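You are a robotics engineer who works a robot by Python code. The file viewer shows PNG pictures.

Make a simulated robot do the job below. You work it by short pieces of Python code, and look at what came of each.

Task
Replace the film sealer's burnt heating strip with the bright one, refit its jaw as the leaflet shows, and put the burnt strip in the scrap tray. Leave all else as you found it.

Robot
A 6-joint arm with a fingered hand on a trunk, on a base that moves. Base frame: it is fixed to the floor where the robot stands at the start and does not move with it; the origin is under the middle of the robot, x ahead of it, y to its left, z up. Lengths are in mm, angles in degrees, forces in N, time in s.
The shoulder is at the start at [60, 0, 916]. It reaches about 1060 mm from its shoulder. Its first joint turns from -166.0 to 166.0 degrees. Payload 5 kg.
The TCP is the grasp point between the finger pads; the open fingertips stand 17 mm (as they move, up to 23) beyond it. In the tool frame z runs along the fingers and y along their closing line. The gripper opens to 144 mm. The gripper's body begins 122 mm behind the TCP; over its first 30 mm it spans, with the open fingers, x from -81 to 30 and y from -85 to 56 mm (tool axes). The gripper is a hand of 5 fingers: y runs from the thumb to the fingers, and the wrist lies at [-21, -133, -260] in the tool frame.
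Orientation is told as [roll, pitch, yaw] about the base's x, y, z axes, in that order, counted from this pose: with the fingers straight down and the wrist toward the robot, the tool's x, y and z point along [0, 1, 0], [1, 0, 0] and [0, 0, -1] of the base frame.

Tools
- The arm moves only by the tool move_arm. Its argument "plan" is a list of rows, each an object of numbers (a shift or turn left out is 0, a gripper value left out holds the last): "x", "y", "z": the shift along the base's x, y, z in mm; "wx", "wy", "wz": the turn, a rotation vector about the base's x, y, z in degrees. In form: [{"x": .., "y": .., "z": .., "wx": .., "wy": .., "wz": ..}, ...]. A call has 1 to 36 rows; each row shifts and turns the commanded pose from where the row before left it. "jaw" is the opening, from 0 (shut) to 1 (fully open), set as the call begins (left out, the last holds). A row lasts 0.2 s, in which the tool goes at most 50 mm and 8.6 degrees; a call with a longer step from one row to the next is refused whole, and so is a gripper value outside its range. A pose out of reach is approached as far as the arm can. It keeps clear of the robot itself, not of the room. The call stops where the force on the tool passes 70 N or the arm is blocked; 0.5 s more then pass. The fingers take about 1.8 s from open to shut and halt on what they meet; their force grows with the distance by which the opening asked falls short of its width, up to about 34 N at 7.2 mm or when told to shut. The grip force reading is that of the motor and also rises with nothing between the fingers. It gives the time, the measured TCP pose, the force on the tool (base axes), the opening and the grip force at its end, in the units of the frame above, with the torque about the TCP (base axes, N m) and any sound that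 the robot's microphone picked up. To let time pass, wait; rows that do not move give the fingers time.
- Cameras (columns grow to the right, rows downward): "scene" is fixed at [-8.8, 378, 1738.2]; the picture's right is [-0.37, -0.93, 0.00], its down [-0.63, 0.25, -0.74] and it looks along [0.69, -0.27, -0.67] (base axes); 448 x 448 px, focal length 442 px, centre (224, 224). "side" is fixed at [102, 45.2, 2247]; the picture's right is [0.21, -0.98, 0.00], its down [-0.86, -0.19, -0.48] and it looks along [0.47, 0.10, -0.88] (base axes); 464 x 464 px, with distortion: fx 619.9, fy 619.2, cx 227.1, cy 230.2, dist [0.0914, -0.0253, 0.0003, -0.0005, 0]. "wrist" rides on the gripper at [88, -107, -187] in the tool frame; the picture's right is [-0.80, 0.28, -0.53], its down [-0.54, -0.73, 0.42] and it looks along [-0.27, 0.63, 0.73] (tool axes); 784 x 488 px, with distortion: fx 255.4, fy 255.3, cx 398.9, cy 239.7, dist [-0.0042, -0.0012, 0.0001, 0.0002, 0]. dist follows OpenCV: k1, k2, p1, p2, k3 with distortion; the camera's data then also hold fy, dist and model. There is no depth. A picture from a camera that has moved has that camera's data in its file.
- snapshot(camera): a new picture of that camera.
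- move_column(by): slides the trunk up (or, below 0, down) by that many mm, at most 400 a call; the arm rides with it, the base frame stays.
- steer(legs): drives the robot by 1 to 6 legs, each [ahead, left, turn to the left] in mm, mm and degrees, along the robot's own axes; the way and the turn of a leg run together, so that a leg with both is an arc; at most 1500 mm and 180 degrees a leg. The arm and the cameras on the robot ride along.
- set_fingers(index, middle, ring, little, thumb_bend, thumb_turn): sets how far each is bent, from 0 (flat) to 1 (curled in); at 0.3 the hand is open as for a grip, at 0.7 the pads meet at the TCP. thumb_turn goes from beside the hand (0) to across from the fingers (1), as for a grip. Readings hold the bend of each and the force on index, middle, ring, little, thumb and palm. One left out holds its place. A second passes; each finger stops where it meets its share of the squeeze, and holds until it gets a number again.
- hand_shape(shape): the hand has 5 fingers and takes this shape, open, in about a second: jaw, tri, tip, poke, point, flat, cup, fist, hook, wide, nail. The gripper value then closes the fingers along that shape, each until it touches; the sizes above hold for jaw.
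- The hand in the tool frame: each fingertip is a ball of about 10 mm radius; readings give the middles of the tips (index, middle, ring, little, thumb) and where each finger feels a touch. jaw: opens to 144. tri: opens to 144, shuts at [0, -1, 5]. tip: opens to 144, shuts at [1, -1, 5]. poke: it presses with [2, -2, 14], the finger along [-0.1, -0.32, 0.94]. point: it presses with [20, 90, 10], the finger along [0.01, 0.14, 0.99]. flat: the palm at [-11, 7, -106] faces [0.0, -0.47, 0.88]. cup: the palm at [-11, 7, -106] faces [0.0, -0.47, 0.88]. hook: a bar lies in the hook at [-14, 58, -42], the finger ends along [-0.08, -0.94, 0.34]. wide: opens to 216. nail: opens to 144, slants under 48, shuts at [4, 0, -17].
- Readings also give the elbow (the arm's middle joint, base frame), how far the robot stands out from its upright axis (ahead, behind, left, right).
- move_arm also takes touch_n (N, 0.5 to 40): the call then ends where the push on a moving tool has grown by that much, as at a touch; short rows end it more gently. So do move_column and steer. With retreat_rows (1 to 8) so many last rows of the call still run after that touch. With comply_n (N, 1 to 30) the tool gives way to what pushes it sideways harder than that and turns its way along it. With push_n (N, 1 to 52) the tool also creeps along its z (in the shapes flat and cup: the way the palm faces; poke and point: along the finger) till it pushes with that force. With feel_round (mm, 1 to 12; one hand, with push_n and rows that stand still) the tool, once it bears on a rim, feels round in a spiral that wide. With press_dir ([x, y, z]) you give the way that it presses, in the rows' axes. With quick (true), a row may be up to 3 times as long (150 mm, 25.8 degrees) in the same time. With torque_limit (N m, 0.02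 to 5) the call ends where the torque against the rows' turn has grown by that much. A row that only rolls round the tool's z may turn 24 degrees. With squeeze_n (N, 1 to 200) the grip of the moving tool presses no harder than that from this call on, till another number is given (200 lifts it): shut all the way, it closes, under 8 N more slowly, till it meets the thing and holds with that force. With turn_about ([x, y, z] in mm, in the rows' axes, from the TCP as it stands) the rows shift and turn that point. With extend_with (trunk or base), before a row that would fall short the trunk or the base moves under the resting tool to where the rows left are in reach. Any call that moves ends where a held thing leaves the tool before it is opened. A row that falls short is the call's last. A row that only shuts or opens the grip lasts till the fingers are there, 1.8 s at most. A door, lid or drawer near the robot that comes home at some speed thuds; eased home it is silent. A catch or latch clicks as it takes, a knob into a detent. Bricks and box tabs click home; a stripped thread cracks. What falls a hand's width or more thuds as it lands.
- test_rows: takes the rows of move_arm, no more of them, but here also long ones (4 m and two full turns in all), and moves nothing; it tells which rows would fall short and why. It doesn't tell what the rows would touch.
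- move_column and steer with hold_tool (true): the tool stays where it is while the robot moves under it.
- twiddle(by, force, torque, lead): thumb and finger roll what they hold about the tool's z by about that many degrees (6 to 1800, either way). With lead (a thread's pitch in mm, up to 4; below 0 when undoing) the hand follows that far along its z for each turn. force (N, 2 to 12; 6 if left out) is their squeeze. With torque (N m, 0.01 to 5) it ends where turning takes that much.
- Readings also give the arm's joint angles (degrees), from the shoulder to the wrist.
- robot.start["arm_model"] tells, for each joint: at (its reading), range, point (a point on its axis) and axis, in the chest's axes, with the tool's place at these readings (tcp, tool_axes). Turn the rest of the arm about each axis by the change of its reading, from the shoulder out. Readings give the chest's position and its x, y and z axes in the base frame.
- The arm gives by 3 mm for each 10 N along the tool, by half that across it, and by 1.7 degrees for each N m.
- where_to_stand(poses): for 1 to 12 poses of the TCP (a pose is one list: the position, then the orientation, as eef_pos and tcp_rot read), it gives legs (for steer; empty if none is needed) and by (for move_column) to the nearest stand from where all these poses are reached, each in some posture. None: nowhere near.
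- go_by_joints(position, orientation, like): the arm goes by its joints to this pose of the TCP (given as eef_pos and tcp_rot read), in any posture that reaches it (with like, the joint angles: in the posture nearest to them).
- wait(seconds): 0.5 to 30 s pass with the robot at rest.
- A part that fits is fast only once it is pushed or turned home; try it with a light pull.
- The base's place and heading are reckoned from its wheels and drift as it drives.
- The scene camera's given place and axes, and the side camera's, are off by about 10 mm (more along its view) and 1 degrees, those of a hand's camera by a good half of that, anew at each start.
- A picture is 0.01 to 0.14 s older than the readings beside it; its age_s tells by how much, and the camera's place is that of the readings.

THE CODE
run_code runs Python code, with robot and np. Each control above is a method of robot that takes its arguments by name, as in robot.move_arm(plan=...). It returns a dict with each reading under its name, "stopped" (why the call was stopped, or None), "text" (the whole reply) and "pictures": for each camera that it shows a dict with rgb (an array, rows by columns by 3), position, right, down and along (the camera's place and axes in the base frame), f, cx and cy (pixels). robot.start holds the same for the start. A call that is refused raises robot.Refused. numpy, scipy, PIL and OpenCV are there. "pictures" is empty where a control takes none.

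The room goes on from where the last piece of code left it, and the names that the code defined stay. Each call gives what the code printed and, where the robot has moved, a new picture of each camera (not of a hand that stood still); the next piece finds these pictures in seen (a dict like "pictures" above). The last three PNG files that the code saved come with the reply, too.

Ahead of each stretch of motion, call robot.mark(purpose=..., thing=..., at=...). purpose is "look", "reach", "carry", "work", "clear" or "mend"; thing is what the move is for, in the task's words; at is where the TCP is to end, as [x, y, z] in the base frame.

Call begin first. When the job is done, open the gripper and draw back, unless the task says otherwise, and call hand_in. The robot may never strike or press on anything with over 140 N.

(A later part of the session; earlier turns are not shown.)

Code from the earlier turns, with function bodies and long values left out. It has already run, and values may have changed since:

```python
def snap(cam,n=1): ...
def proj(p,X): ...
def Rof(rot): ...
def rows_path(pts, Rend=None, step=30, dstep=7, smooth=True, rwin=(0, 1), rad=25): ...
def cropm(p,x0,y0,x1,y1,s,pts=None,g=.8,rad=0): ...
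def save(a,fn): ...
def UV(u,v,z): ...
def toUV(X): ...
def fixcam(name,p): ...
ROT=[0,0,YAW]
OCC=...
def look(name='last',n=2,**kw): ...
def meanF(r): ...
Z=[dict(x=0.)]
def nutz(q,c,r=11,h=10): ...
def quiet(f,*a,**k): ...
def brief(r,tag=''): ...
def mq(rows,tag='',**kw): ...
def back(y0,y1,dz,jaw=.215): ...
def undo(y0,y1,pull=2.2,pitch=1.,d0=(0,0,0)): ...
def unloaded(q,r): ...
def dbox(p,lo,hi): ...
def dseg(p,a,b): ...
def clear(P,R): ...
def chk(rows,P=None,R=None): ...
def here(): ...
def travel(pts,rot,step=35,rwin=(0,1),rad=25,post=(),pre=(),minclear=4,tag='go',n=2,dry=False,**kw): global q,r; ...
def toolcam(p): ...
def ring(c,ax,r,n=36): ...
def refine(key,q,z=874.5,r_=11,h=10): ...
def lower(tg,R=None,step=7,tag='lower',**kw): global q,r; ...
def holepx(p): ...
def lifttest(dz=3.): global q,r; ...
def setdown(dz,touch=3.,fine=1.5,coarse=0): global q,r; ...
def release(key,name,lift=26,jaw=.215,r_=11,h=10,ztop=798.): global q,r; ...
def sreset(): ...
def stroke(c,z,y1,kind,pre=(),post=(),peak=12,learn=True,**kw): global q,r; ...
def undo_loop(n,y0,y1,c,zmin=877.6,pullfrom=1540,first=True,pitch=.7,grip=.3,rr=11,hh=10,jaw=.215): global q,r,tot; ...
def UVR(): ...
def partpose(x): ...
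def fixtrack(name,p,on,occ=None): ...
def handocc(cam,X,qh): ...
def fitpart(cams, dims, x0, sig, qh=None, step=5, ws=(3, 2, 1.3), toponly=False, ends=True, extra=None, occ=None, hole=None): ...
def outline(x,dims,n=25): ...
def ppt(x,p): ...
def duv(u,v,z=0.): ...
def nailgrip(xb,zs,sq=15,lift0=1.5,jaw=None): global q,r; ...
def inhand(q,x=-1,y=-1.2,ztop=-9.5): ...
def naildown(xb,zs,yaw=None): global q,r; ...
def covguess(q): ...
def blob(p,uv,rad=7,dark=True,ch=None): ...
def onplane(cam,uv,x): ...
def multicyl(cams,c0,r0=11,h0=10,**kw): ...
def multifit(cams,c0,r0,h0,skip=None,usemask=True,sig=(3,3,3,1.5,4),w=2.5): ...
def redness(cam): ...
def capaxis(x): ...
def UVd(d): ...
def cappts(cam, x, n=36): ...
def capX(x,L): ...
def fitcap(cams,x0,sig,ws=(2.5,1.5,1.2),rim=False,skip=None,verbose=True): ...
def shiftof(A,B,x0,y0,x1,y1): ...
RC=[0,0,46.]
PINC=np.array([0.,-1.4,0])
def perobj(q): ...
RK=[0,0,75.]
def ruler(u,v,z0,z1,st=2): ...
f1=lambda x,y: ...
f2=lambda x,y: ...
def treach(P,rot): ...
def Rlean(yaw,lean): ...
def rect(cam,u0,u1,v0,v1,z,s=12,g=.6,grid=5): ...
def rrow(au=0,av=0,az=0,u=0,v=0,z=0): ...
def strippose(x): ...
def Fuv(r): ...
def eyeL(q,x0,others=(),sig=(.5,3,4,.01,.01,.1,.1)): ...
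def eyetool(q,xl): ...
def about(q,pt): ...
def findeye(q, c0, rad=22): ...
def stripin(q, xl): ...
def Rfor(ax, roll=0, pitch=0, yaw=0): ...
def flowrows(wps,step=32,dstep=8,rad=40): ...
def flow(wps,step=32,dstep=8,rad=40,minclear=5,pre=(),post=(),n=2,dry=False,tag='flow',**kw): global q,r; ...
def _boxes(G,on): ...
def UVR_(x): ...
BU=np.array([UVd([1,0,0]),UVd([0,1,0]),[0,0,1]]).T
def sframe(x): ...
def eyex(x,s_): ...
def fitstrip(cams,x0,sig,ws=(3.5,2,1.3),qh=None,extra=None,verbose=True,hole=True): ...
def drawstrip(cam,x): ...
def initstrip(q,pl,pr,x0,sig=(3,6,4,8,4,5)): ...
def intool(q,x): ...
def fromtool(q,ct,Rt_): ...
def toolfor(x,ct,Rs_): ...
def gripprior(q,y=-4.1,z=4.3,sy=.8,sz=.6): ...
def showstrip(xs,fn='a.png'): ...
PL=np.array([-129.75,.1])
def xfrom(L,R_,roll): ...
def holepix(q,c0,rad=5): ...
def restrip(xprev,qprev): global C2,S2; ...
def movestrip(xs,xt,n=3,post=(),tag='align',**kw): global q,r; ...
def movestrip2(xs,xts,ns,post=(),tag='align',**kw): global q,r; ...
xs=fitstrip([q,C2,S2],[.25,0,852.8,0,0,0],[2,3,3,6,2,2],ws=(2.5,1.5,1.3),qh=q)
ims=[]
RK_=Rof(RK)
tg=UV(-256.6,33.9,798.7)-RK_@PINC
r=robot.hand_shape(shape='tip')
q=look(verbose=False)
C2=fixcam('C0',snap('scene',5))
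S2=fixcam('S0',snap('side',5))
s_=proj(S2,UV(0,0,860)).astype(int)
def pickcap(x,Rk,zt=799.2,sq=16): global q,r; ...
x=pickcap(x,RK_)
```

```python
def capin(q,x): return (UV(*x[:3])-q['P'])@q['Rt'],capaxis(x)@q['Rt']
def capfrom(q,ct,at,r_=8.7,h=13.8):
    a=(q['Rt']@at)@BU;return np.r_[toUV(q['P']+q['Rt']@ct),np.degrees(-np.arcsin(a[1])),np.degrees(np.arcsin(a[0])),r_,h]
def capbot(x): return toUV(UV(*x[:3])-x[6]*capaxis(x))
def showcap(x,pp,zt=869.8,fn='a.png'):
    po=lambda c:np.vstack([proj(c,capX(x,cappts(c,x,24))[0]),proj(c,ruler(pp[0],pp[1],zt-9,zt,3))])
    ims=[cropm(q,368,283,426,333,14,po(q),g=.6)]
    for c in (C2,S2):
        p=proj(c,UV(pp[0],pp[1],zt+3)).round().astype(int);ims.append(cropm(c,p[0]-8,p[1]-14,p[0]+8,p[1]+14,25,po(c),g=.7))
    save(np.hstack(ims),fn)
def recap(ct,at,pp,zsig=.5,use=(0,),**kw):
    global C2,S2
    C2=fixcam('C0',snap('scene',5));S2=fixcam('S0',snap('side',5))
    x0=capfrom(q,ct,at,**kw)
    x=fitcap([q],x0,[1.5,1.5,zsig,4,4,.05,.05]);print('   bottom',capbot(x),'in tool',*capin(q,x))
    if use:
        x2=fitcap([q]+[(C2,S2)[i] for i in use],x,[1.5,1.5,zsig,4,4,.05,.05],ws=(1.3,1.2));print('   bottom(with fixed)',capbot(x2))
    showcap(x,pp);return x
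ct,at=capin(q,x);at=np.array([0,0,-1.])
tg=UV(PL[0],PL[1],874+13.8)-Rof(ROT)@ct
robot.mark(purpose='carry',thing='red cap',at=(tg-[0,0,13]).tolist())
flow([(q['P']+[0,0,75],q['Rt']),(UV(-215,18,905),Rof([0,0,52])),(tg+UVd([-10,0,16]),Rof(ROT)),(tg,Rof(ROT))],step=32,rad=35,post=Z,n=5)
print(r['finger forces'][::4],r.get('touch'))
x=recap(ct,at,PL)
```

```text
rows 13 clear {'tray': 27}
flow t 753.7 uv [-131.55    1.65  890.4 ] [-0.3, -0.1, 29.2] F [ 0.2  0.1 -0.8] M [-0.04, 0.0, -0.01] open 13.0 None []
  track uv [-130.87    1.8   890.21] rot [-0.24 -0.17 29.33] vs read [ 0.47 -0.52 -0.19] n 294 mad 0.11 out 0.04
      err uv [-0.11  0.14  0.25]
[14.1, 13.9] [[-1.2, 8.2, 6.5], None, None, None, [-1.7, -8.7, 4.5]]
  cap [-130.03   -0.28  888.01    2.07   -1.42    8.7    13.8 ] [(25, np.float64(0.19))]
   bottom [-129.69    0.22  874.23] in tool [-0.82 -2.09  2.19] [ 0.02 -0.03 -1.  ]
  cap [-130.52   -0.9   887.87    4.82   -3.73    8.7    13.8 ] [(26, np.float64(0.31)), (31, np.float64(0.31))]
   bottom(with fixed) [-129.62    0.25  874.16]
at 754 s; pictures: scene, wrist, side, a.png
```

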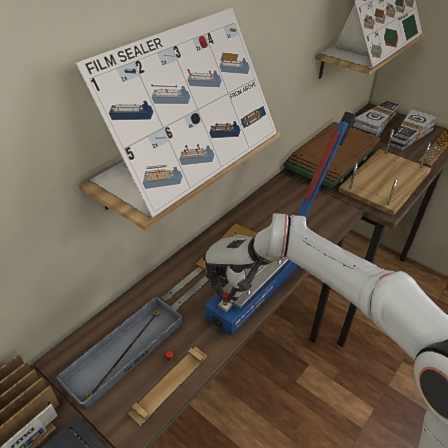

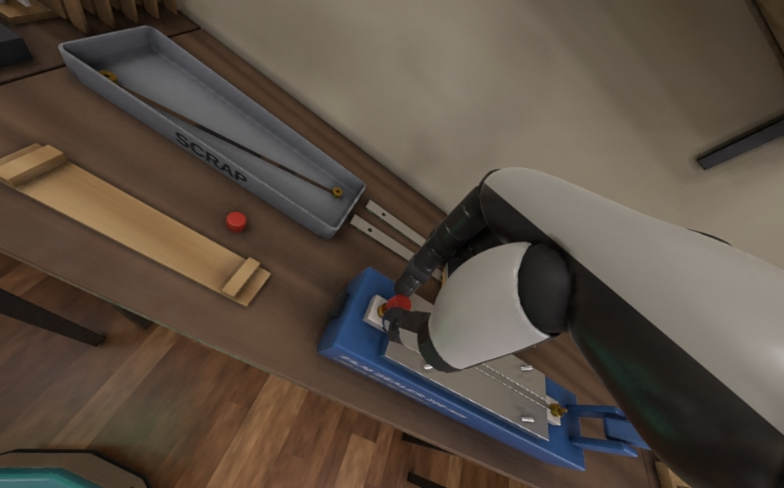

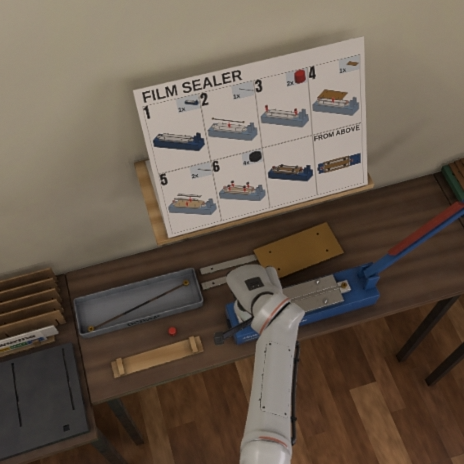

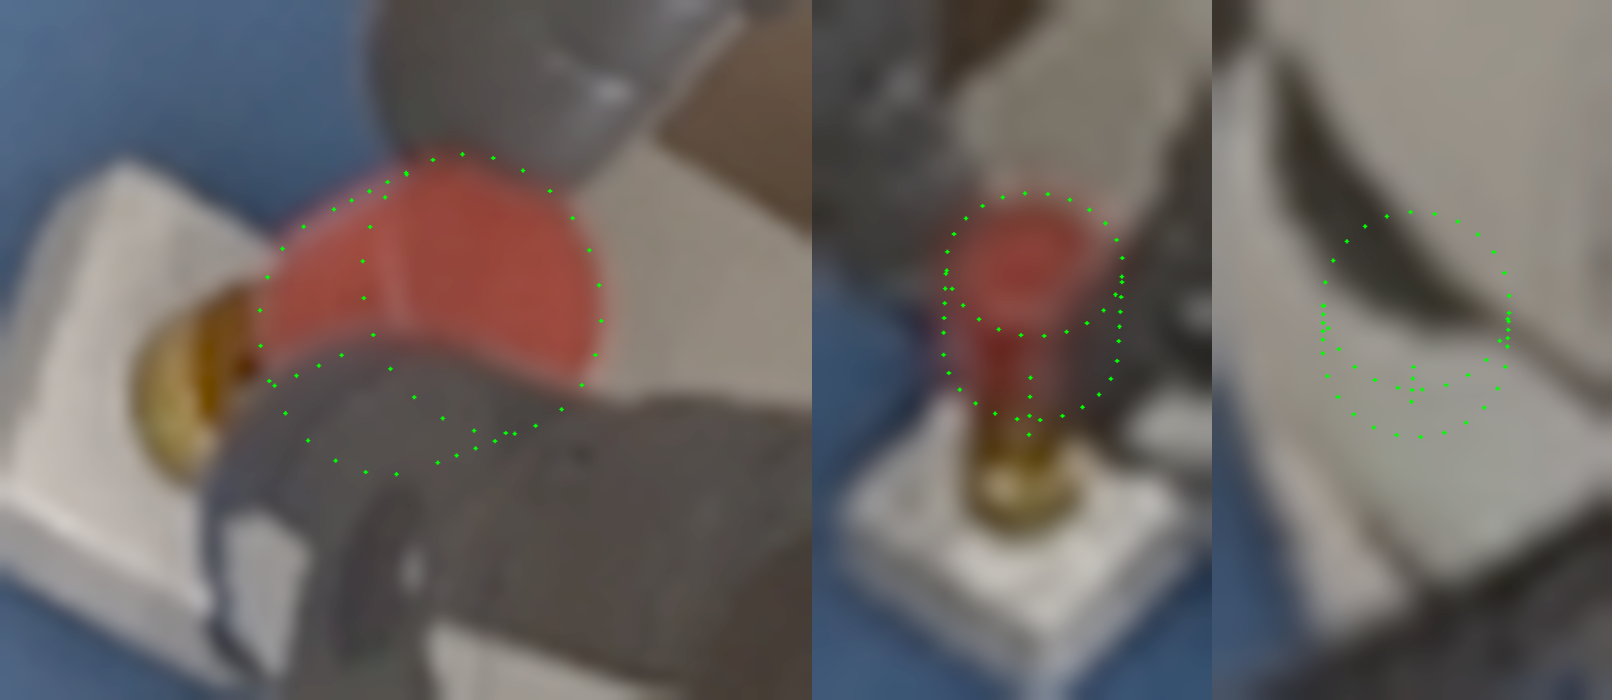

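```python
r=mq([duv(.05,-.1,-2)]*2+[dict(z=-1.5)]*8,'down',touch_n=4);q=look(n=4)
print(r['finger forces'][::4],r.get('touch'))
x=recap(ct,at,PL,use=())
```

```text
down t 756.4 uv [-129.89    2.78  877.6 ] [-0.3, -0.1, 29.2] F [-0.1 -0.3  1. ] M [0.02, -0.02, -0.02] open 13.1 stopped in row 10: the force on the tool changed by as much as was asked; the commanded pose now lies on the row's line, as far along as the tool got ["stopped in row 10: the force on the tool changed by as much as was asked; the commanded pose now lies on the row's line, as far along as the tool got"]
  track uv [-130.51    2.17  877.75] rot [-0.22 -0.18 29.36] vs read [-0.83  0.25  0.15] n 295 mad 0.11 out 0.03
[14.6, 14.1] [[0.2, 7.4, 6.2], None, None, None, [0.0, -10.2, 4.0]]
  cap [-130.1    -0.14  875.56    0.47   -1.23    8.71   13.8 ] [(26, np.float64(0.26))]
   bottom [-129.8    -0.03  861.76] in tool [-0.4  -2.33  2.18] [ 0.02 -0.01 -1.  ]
at 756 s; pictures: scene, wrist, side, a.png
```

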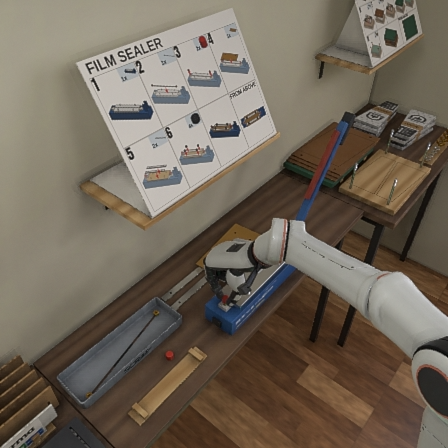

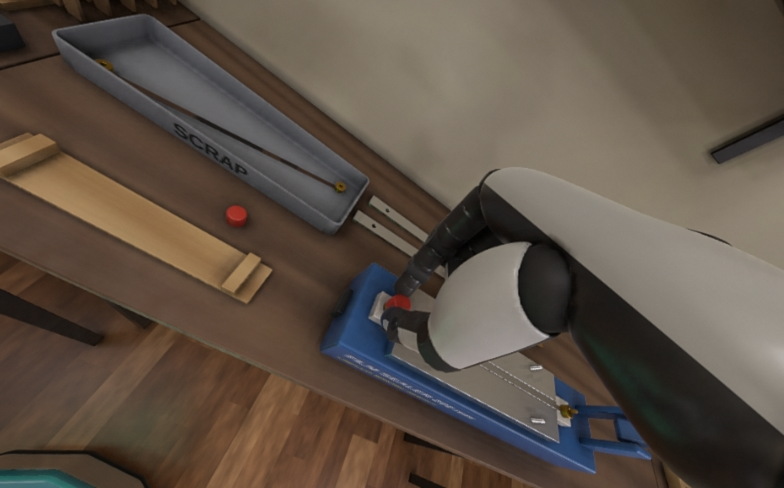

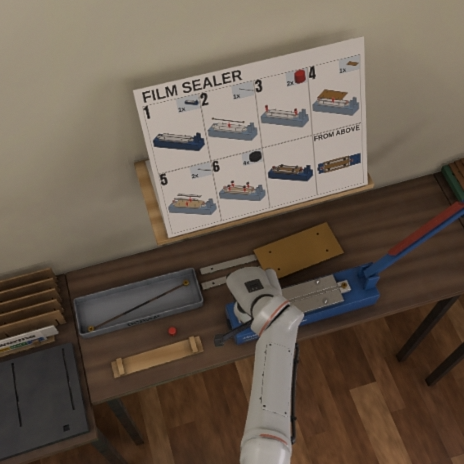

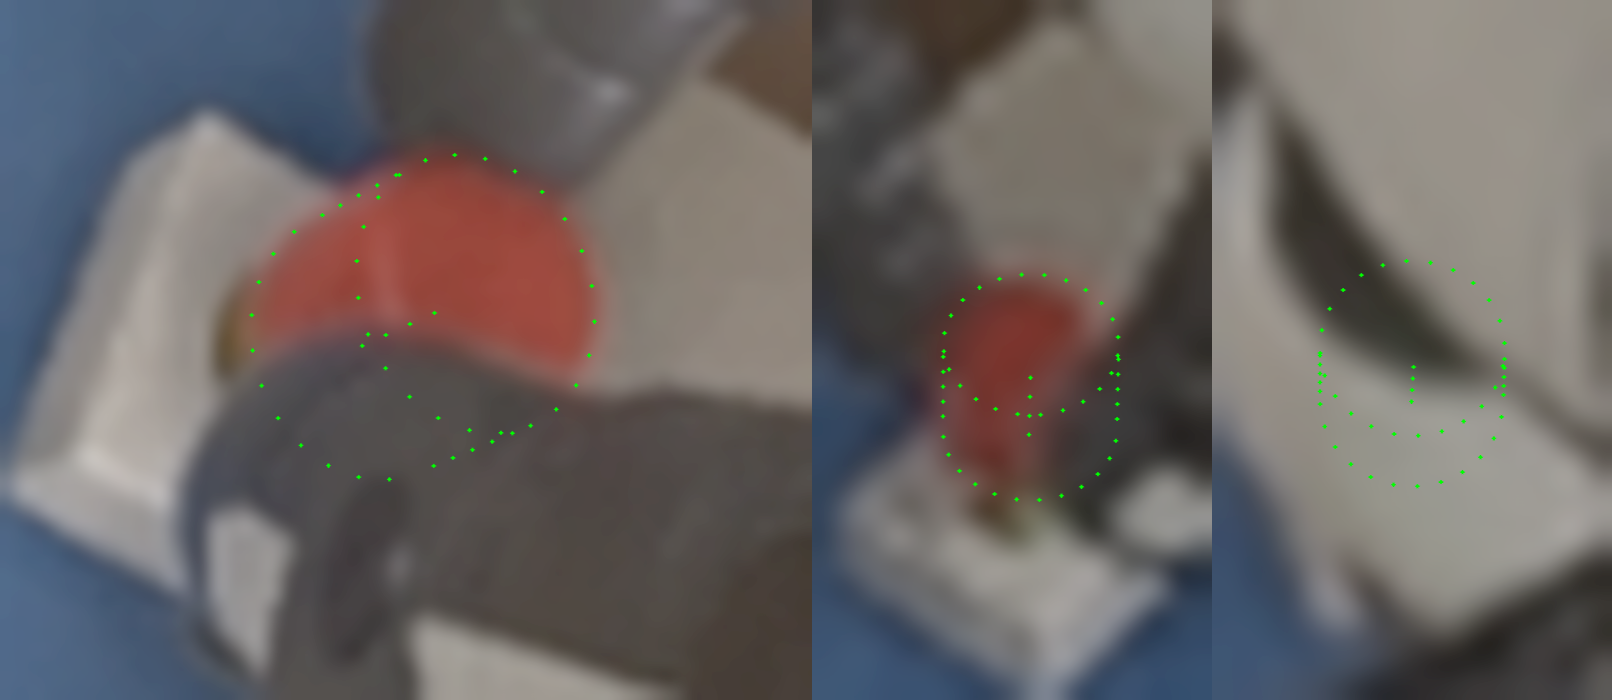

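```python
robot.mark(purpose='work',thing='red cap',at=(q['P']-[0,0,1.5]).tolist())
r=mq([dict(z=-1.2)]*5,'push',touch_n=14);q=look(n=4)
print(r['finger forces'][::4],r.get('touch'))
x=recap(ct,at,PL,zsig=1,use=())
```

```text
push t 757.7 uv [-130.08    1.62  875.9 ] [-0.3, -0.3, 29.3] F [ 0.2 -0.5 10.5] M [0.02, -0.01, 0.0] open 13.0 None ['heard: snap']
  track uv [-130.92    1.83  876.33] rot [-0.31 -0.46 29.33] vs read [-0.23  0.84  0.43] n 296 mad 0.13 out 0.03
[16.3, 15.9] [[-0.5, 7.8, 6.0], None, None, None, [-0.1, -10.4, 4.2]]
  cap [-129.9     0.16  874.4     1.21   -1.2     8.71   13.8 ] [(27, np.float64(0.26))]
   bottom [-129.62    0.45  860.61] in tool [-1.   -1.69  1.92] [ 0.02 -0.01 -1.  ]
at 758 s; pictures: scene, wrist, side, a.png
```

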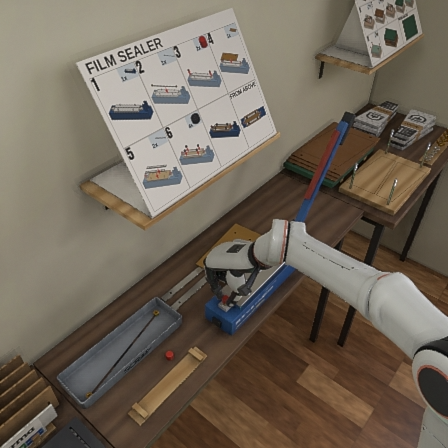

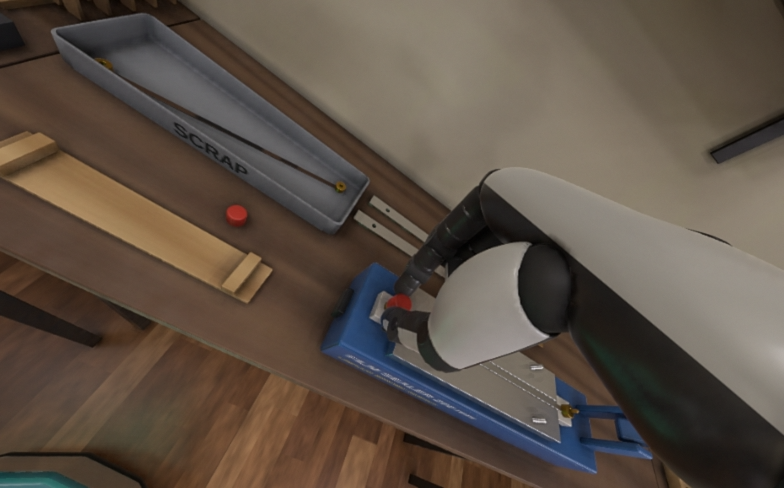

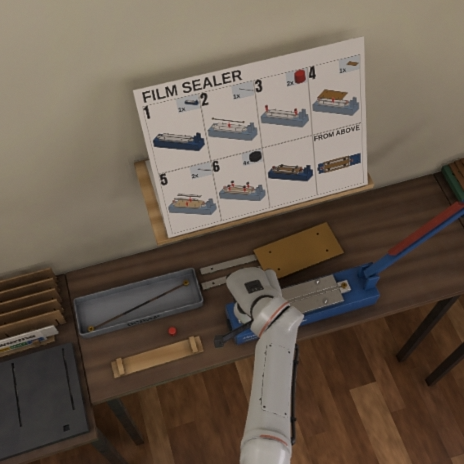

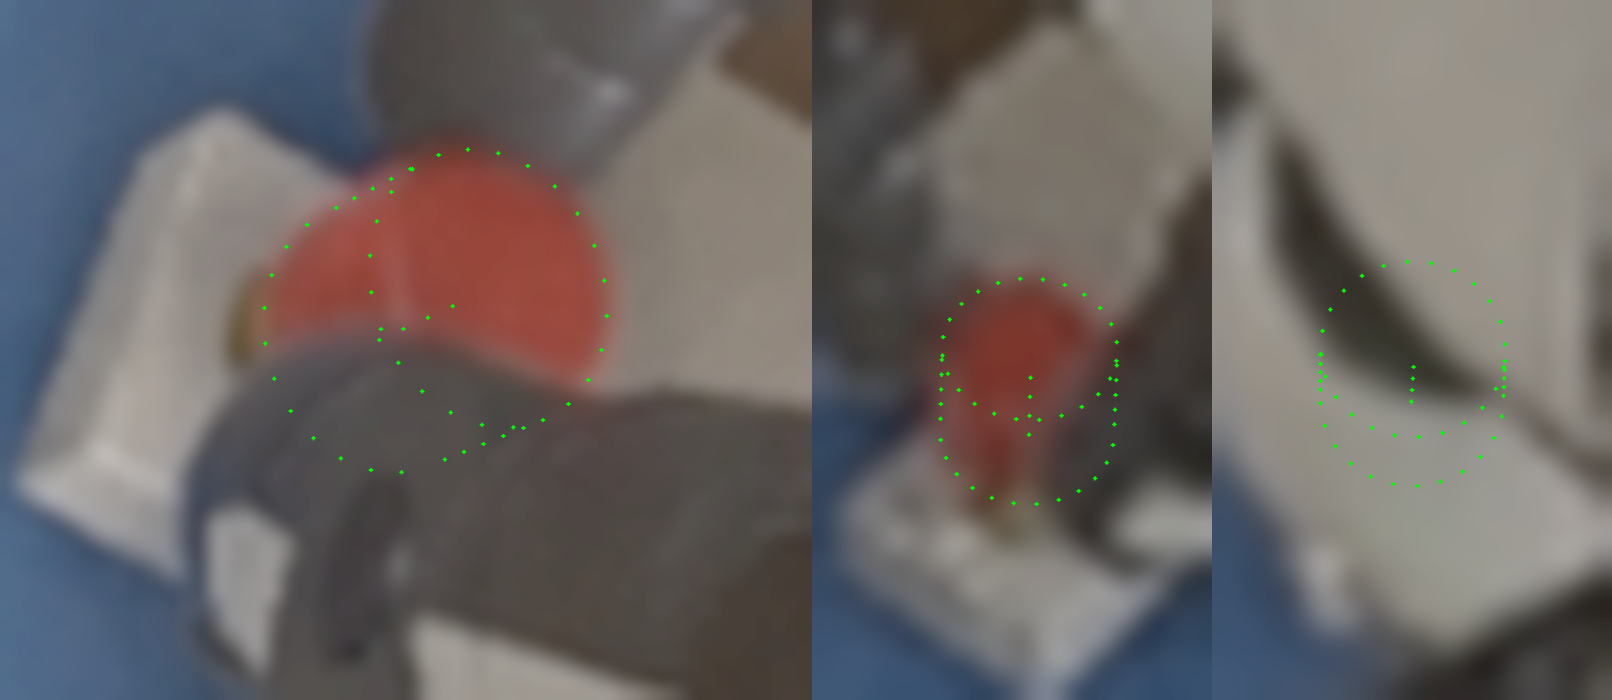

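```python
r=mq([dict(z=2),dict(z=1.6),dict(z=1.)]+Z*3,'pull');q=look(n=3)
print(Fuv(r))
```

```text
pull t 759.0 uv [-130.2     1.81  878.  ] [-0.2, -0.3, 29.2] F [-0.89  1.02  4.31] M [0.02, -0.03, -0.03] open 12.8 None []
  track uv [-130.94    1.73  877.38] rot [-0.21 -0.25 29.33] vs read [-0.43  0.61 -0.62] n 299 mad 0.12 out 0.04
[-1.32 -0.28  4.31]
at 759 s; pictures: scene, wrist, side
```

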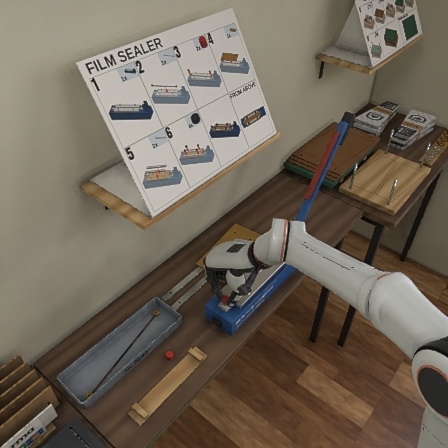

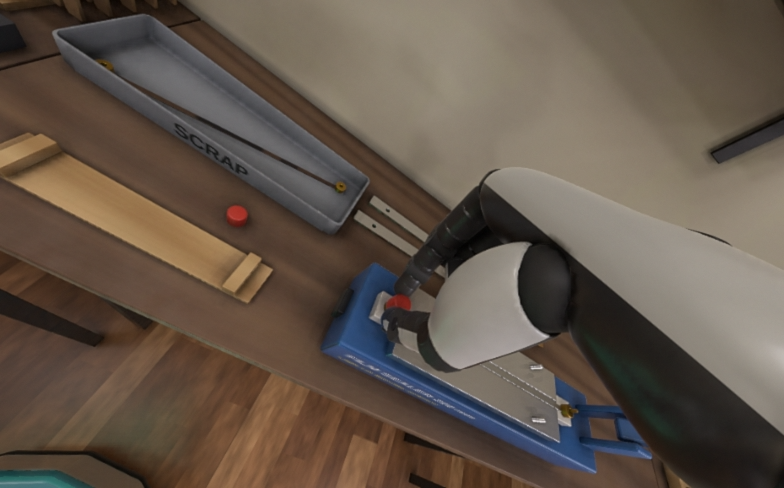

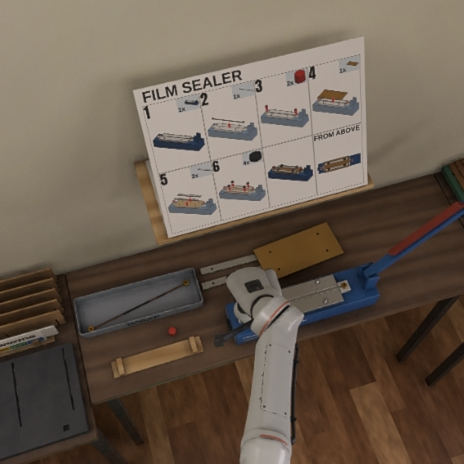

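```python
r=mq([dict(z=1.),dict(z=.9),dict(z=.8)]+Z*3,'pull');q=look(n=3)
print(Fuv(r))
```

```text
pull t 760.3 uv [-131.57    2.23  878.3 ] [-0.2, -0.2, 29.2] F [ 0.41  1.21 -0.06] M [0.04, 0.02, -0.02] open 12.7 None []
  track uv [-131.11    1.58  877.92] rot [-0.23 -0.22 29.33] vs read [-0.34 -0.72 -0.38] n 295 mad 0.13 out 0.04
[-0.86  0.95 -0.06]
at 760 s; pictures: scene, wrist, side
```

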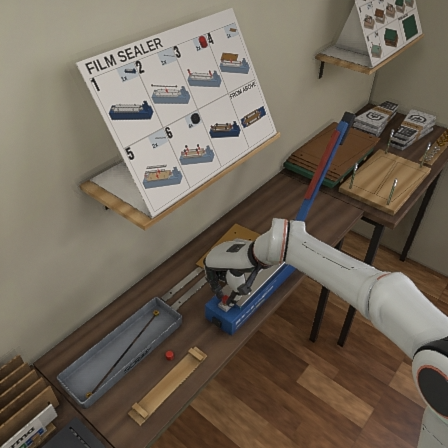

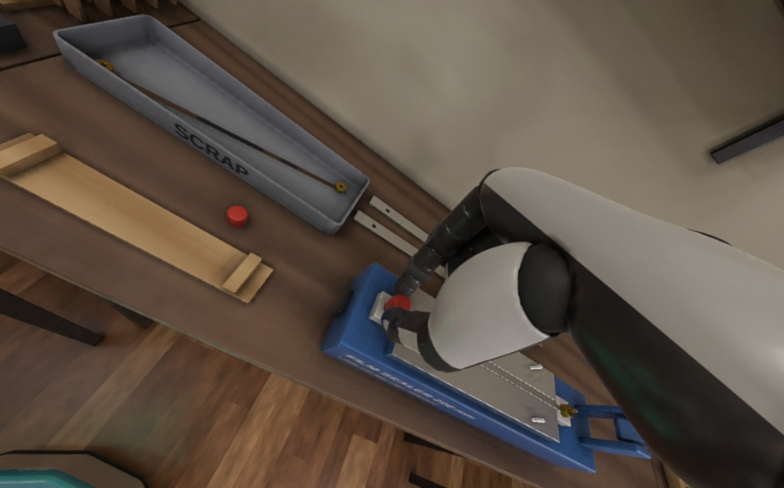

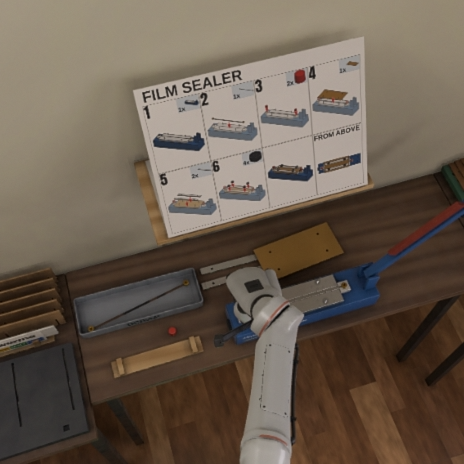

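```python
r=mq([dict(z=.8),dict(z=.8)]+Z*3,'pull');q=look(n=3)
print(Fuv(r))
```

```text
pull t 761.4 uv [-131.31    2.08  879.2 ] [-0.3, 0.0, 29.2] F [-1.06  1.46 -4.25] M [0.0, 0.0, -0.03] open 12.8 None []
  track uv [-130.89    1.82  878.67] rot [-0.2  -0.13 29.33] vs read [-0.02 -0.49 -0.53] n 293 mad 0.11 out 0.04
[-1.79 -0.21 -4.25]
at 761 s; pictures: scene, wrist, side
```

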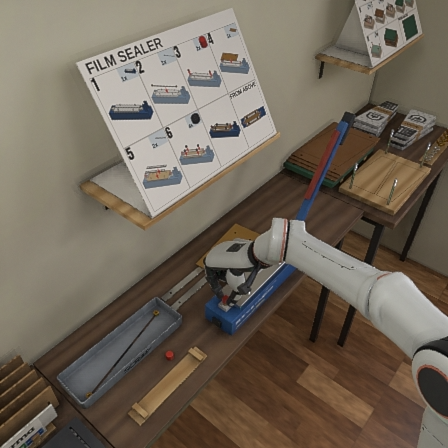

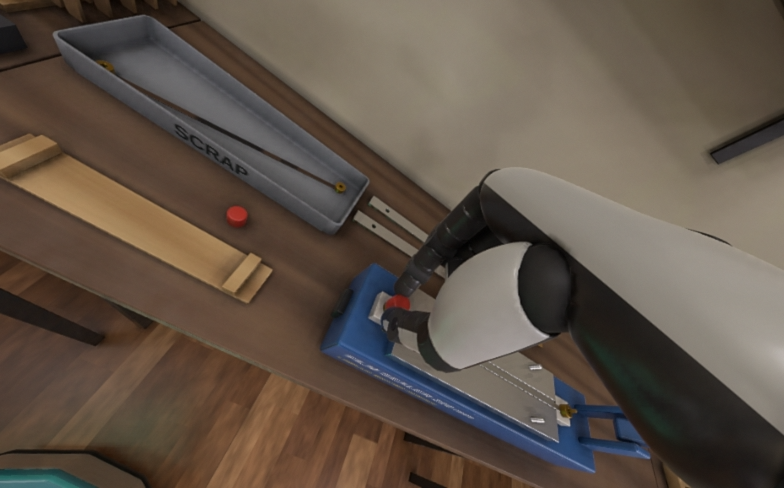

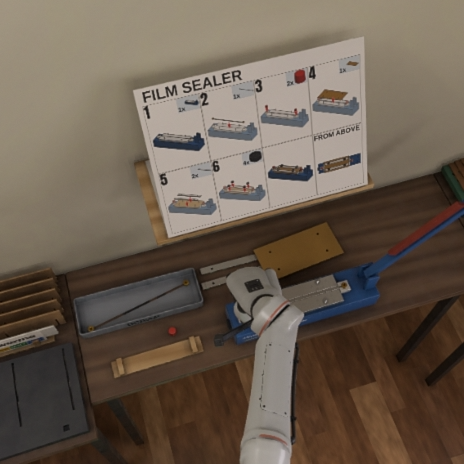

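```python
robot.mark(purpose='clear',thing='red cap',at=(q['P']+[0,0,24]).tolist())
r=mq([dict(z=-1.2)]+Z*2+[dict(z=5),dict(z=12)],'release',jaw=.2);q=look('capL2',3)
x=fitcap([q],[-129.8,0,874.3,0,0,8.75,13.8],[.3,.3,2,.01,.01,.1,.1])
OCC['eyeL']=([-141,-11,849],[-119,11,878]);OCC.pop('pcapR')
tg=UV(-299,33.8,798.7)-RK_@PINC
robot.mark(purpose='reach',thing='red cap',at=tg.tolist())
flow([(q['P']+UVd([-15,2,12]),q['Rt']),(tg+UVd([12,0,80]),RK_),(tg+[0,0,22],RK_)],step=40,rad=40,n=3)
x=fitcap([q],[-299,33.8,797,0,0,8.75,13.8],[3,3,.3,.01,.01,.1,.1])
assert np.hypot(x[0]+299,x[1]-33.8)<3
x=pickcap(x,RK_)
save(cropm(q,360,260,450,340,10,proj(q,capX(x,cappts(q,x))[0]),g=.6),'a.png')
```

```text
release t 762.9 uv [-130.43    1.82  895.6 ] [-0.3, -0.1, 29.2] F [-0.1 -0.5 -0.4] M [0.0, -0.01, 0.01] open 30.0 None []
  track uv [-130.79    1.59  895.8 ] rot [-0.23 -0.17 29.34] vs read [-0.37  0.21  0.2 ] n 293 mad 0.11 out 0.04
  cap [-129.91    0.13  874.89   -0.     -0.      8.76   13.79] [(32, np.float64(0.08))]
rows 12 clear {}
flow t 766.5 uv [-300.6   34.2  820.4] [0.4, -0.1, 74.8] F [-0.5  0.5 -0.1] M [0.03, 0.0, -0.01] open 29.6 None []
  track uv [-300.26   34.16  820.41] rot [ 0.17 -0.21 75.08] vs read [ 0.14 -0.32  0.01] n 92 mad 0.09 out 0.03
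      err uv [-0.25 -0.61 -0.29]
  cap [-299.18   33.36  796.94    0.     -0.      8.65   13.77] [(34, np.float64(0.11))]
down t 768.2 uv [-299.25   35.39  799.  ] [0.0, 0.1, 74.9] F [-0.2 -0.1  0.3] M [0.0, -0.01, 0.02] open 29.6 None []
  cap [-299.45   33.24  796.91    0.     -0.      8.59   13.76] [(42, np.float64(0.07))]
cap in tool [ 0.97 -1.76  2.33] None
shut t 769.5 uv [-299.45   34.82  798.3 ] [-0.1, 0.1, 74.9] F [ 0.05 -0.08  0.38] M [-0.01, 0.01, -0.02] open 16.2 None []
  cap [-298.25   33.31  796.91    1.14   -1.27    8.61   13.75] [(25, np.float64(0.12))]
cap in tool [-0.57 -1.73  2.05] [14.0, 14.1] [[-0.3, 9.0, 5.3], None, None, None, [-2.3, -9.8, 3.8]]
at 769 s; pictures: scene, wrist, side, a.png
```

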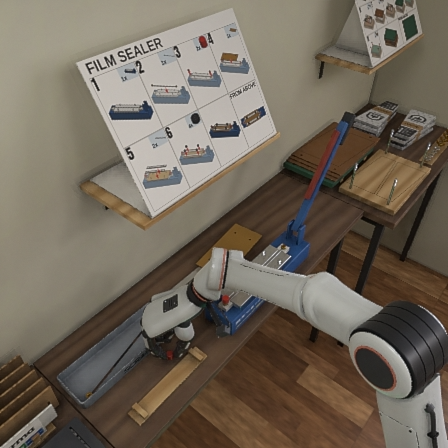

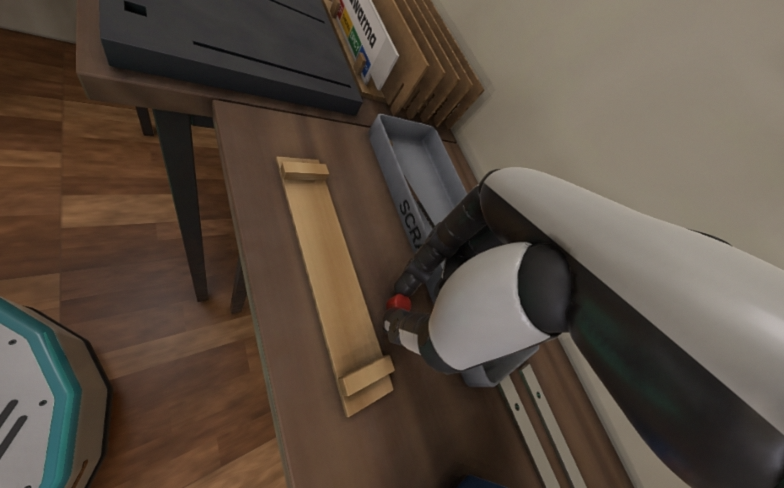

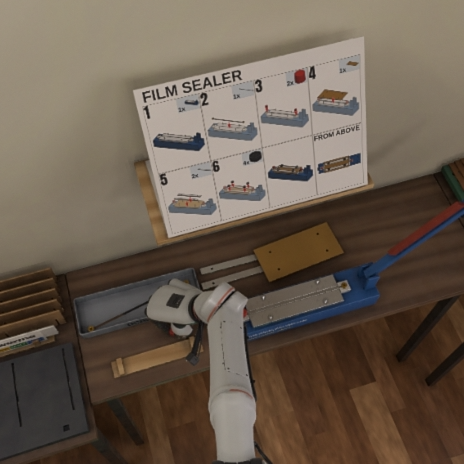

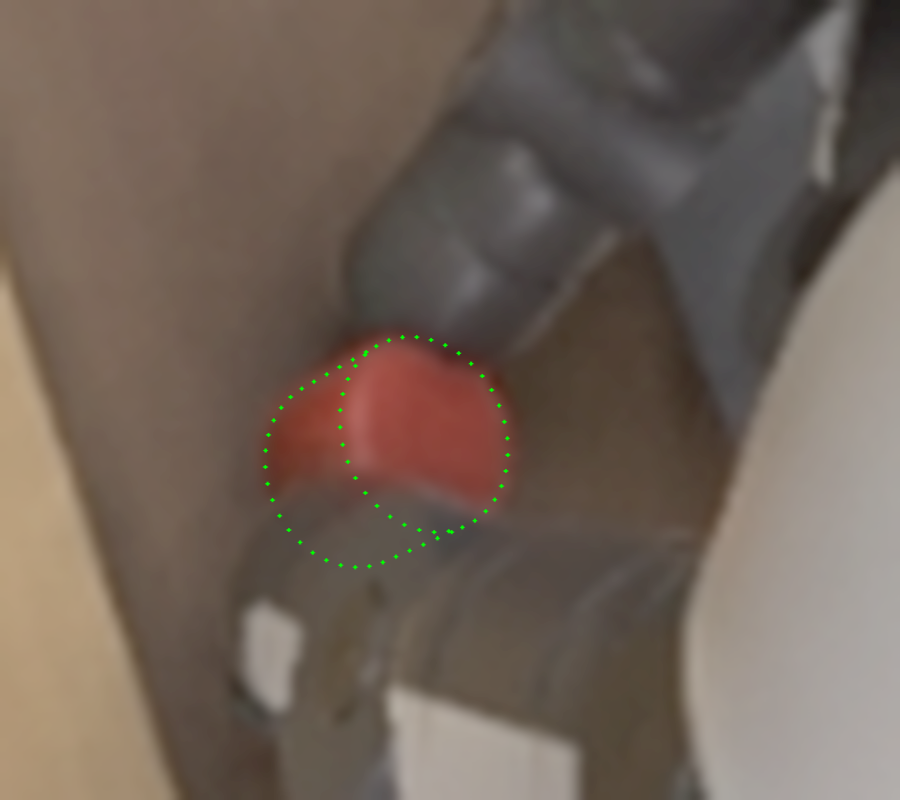

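```python
OCC.pop('pcapL');PR=np.array([130.25,.1])
ct,at=capin(q,x);at=np.array([0,0,-1.]);ct[1]=-1.3;RC_=Rof(RC)
tg=UV(PR[0],PR[1],874.5+13.8)-RC_@ct
robot.mark(purpose='carry',thing='red cap',at=(tg-[0,0,13]).tolist())
flow([(q['P']+[0,0,85],q['Rt']),(UV(-210,15,912),Rof([0,0,66])),(tg+UVd([-35,0,22]),RC_),(tg,RC_)],step=44,rad=40,post=Z,n=5,minclear=8)
print(r['finger forces'][::4],r.get('touch'))
x=recap(ct,at,PR,use=())
xe=fitcap([q],[-129.8,0,874.8,0,0,8.75,13.8],[2,2,.1,.01,.01,.1,.1])
```

```text
rows 17 clear {'lever': 24, 'post': 22, 'tray': 27}
flow t 774.1 uv [129.33   2.71 890.5 ] [0.3, 0.3, 45.8] F [-0.2 -0.6 -0.9] M [0.0, 0.02, -0.02] open 15.3 None []
  track uv [129.39   2.24 890.05] rot [ 0.3   0.27 45.87] vs read [-0.38 -0.28 -0.45] n 251 mad 0.17 out 0.02
      err uv [ 0.06  1.06 -0.3 ]
[13.9, 13.4] [[1.0, 8.8, 4.7], None, None, None, [-0.5, -8.9, 4.5]]
  cap [129.94   0.29 887.92   1.92  -0.33   8.7   13.8 ] [(24, np.float64(0.23))]
   bottom [130.02   0.75 874.13] in tool [ 0.02 -2.01  2.14] [ 0.02 -0.04 -1.  ]
  cap [-130.28    0.34  874.8     0.      0.      8.75   13.79] [(48, np.float64(0.18))]
at 774 s; pictures: scene, wrist, side, a.png
```

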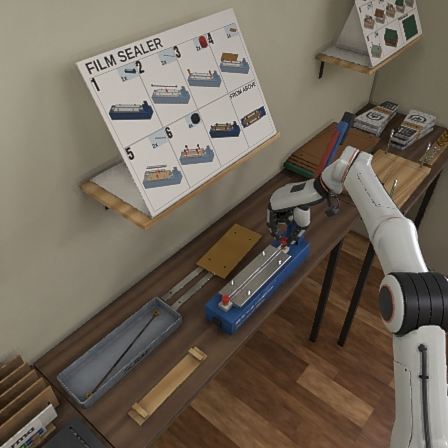

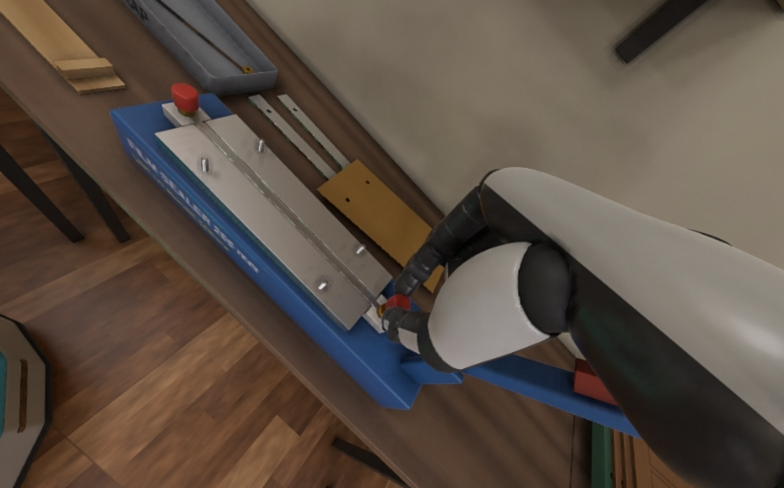

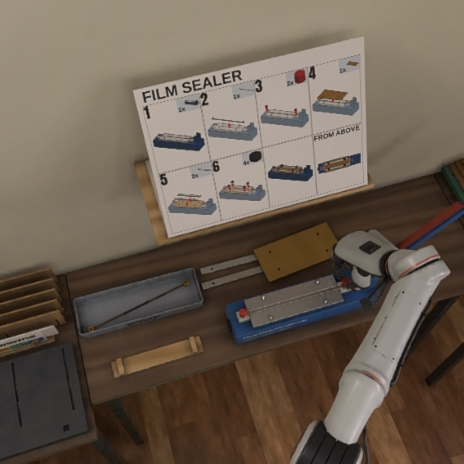

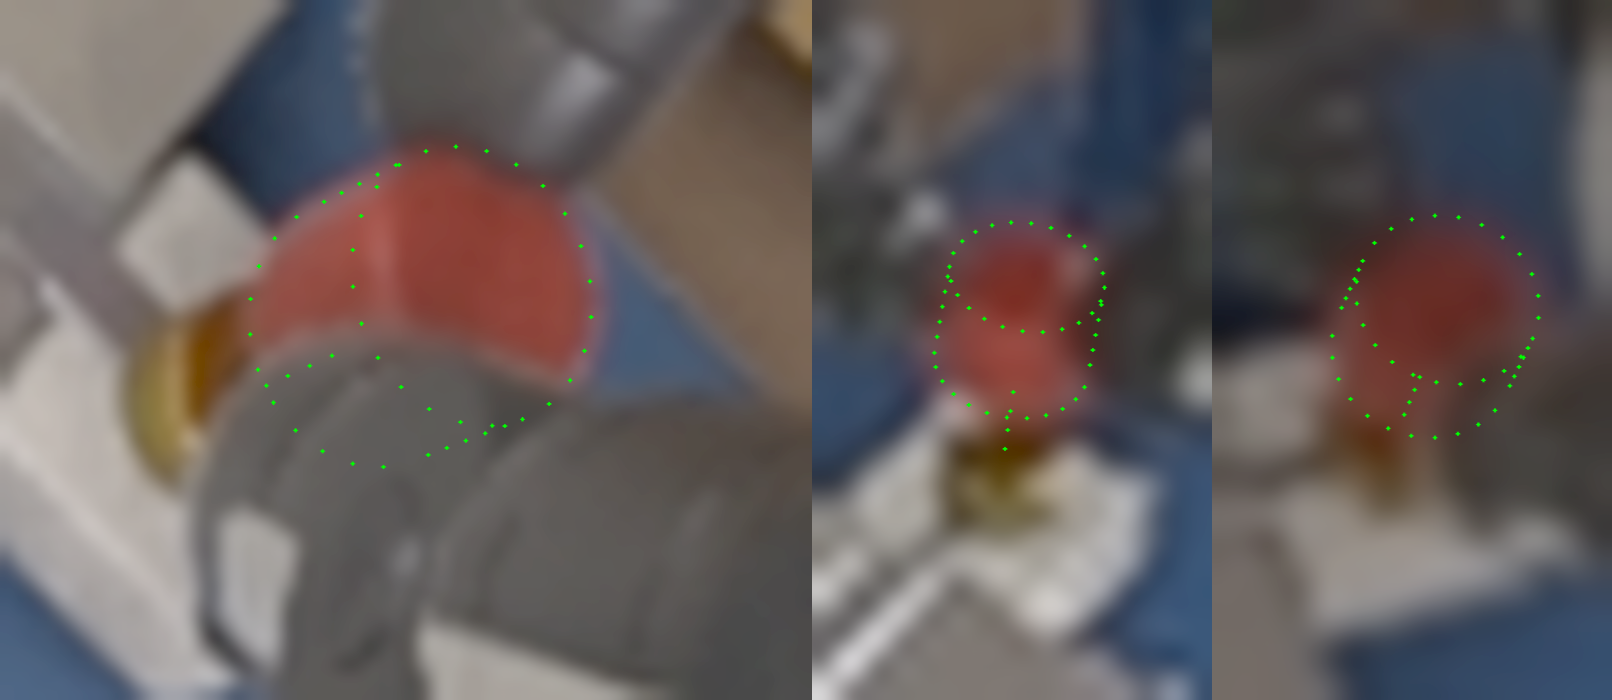

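```python
r=mq([duv(.15,-.35,-1.7)]*2+[dict(z=-1.5)]*9,'down',touch_n=4);q=look(n=4)
print(r['finger forces'][::4],r.get('touch'))
x=recap(ct,at,PR,use=())
```

```text
down t 777.0 uv [128.35   0.96 876.9 ] [0.3, 0.3, 45.8] F [0.4 0.6 1.7] M [-0.01, 0.01, 0.0] open 15.3 stopped in row 11: the force on the tool changed by as much as was asked; the commanded pose now lies on the row's line, as far along as the tool got ["stopped in row 11: the force on the tool changed by as much as was asked; the commanded pose now lies on the row's line, as far along as the tool got"]
  track uv [128.72   0.89 877.33] rot [ 0.26  0.18 45.85] vs read [ 0.12 -0.36  0.43] n 238 mad 0.12 out 0.03
[14.1, 14.0] [[1.1, 8.2, 4.2], None, None, None, [0.1, -8.6, 4.2]]
  cap [129.62  -0.5  875.28   0.57  -1.87   8.71  13.8 ] [(25, np.float64(0.16))]
   bottom [130.06  -0.36 861.49] in tool [-0.47 -1.58  2.05] [ 0.04 -0.   -1.  ]
at 777 s; pictures: scene, wrist, side, a.png
```

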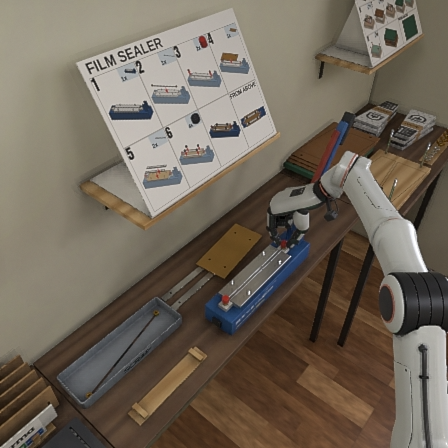

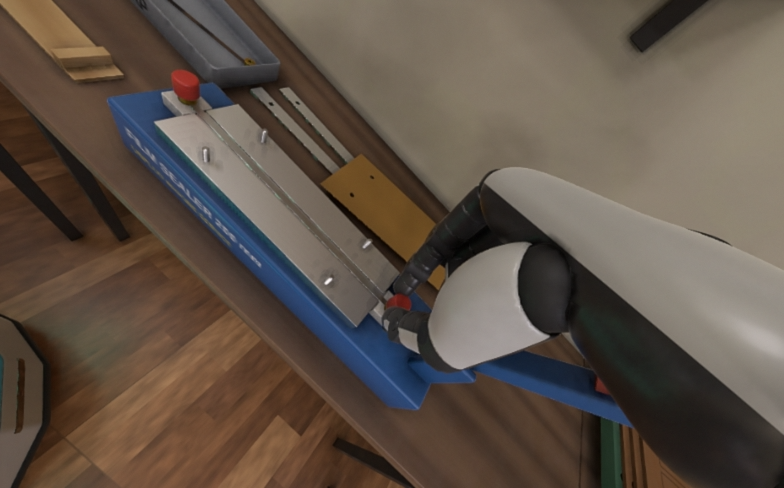

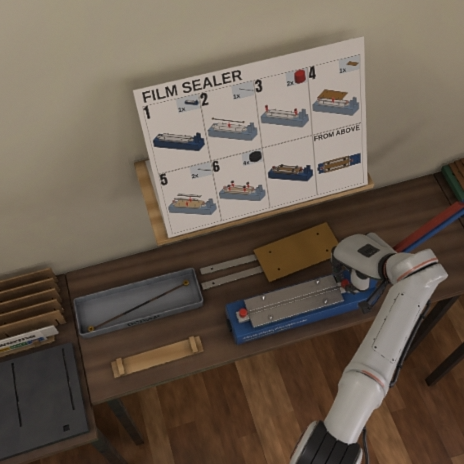

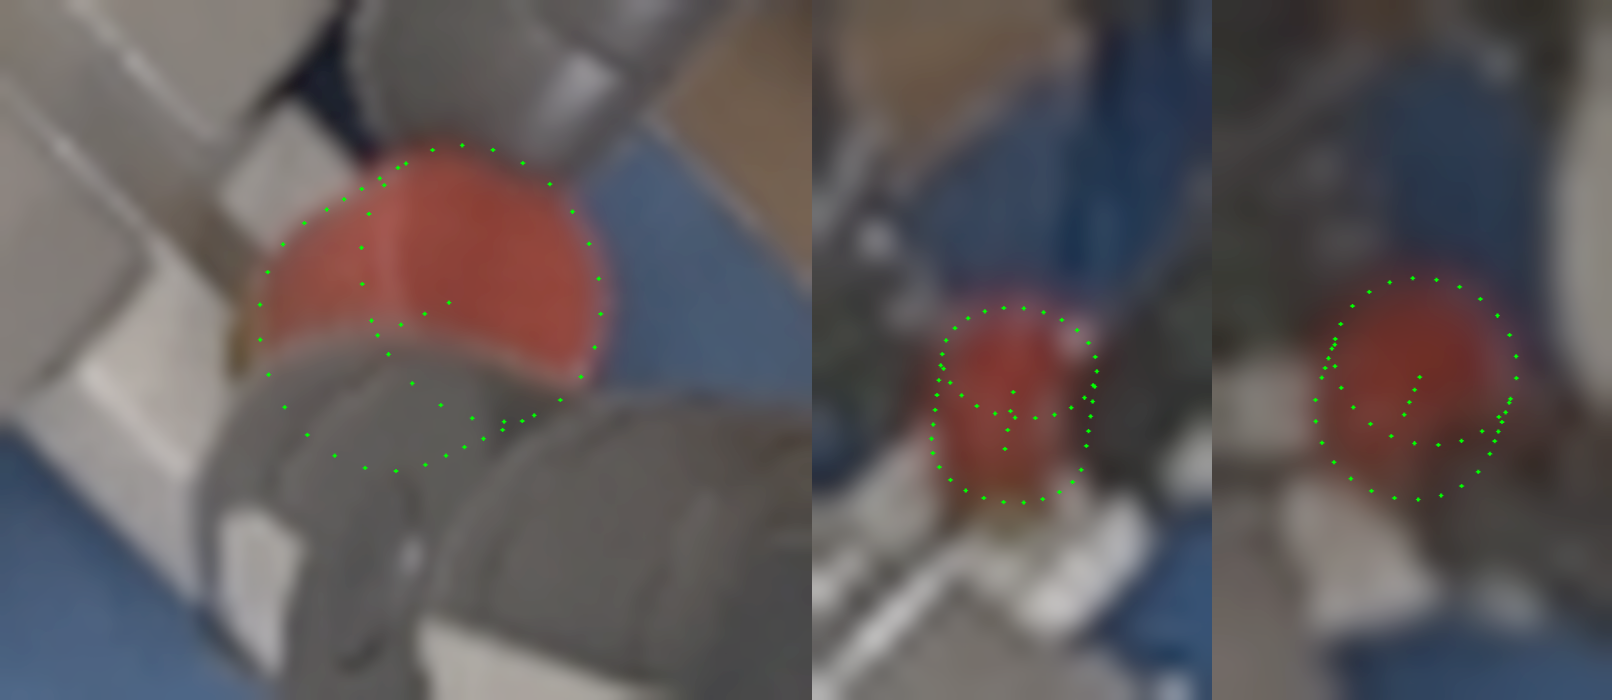

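```python
robot.mark(purpose='work',thing='red cap',at=(q['P']-[0,0,1.5]).tolist())
r=mq([duv(.2,.05,-1.2)]*3+[dict(z=-1.2)]*2,'push',touch_n=14)
if 'snap' in r['text']:
    r=mq([dict(z=2.5),dict(z=2.5),dict(z=1.6),dict(z=1.),dict(z=.7)]+Z*3,'pull')
q=look(n=3);print(Fuv(r))
```

```text
push t 778.3 uv [130.27   0.7  876.4 ] [0.3, 0.1, 45.7] F [-1.3  0.2 11.1] M [0.05, 0.01, -0.02] open 15.4 None ['heard: snap']
pull t 779.9 uv [130.34   0.42 878.4 ] [0.4, 0.2, 45.8] F [-0.54  2.54 -0.3 ] M [0.04, -0.03, -0.02] open 15.3 None []
  track uv [129.65   0.85 877.79] rot [ 0.37  0.18 45.89] vs read [ 0.03  0.81 -0.61] n 246 mad 0.13 out 0.03
[-2.48  0.77 -0.3 ]
at 780 s; pictures: scene, wrist, side
```

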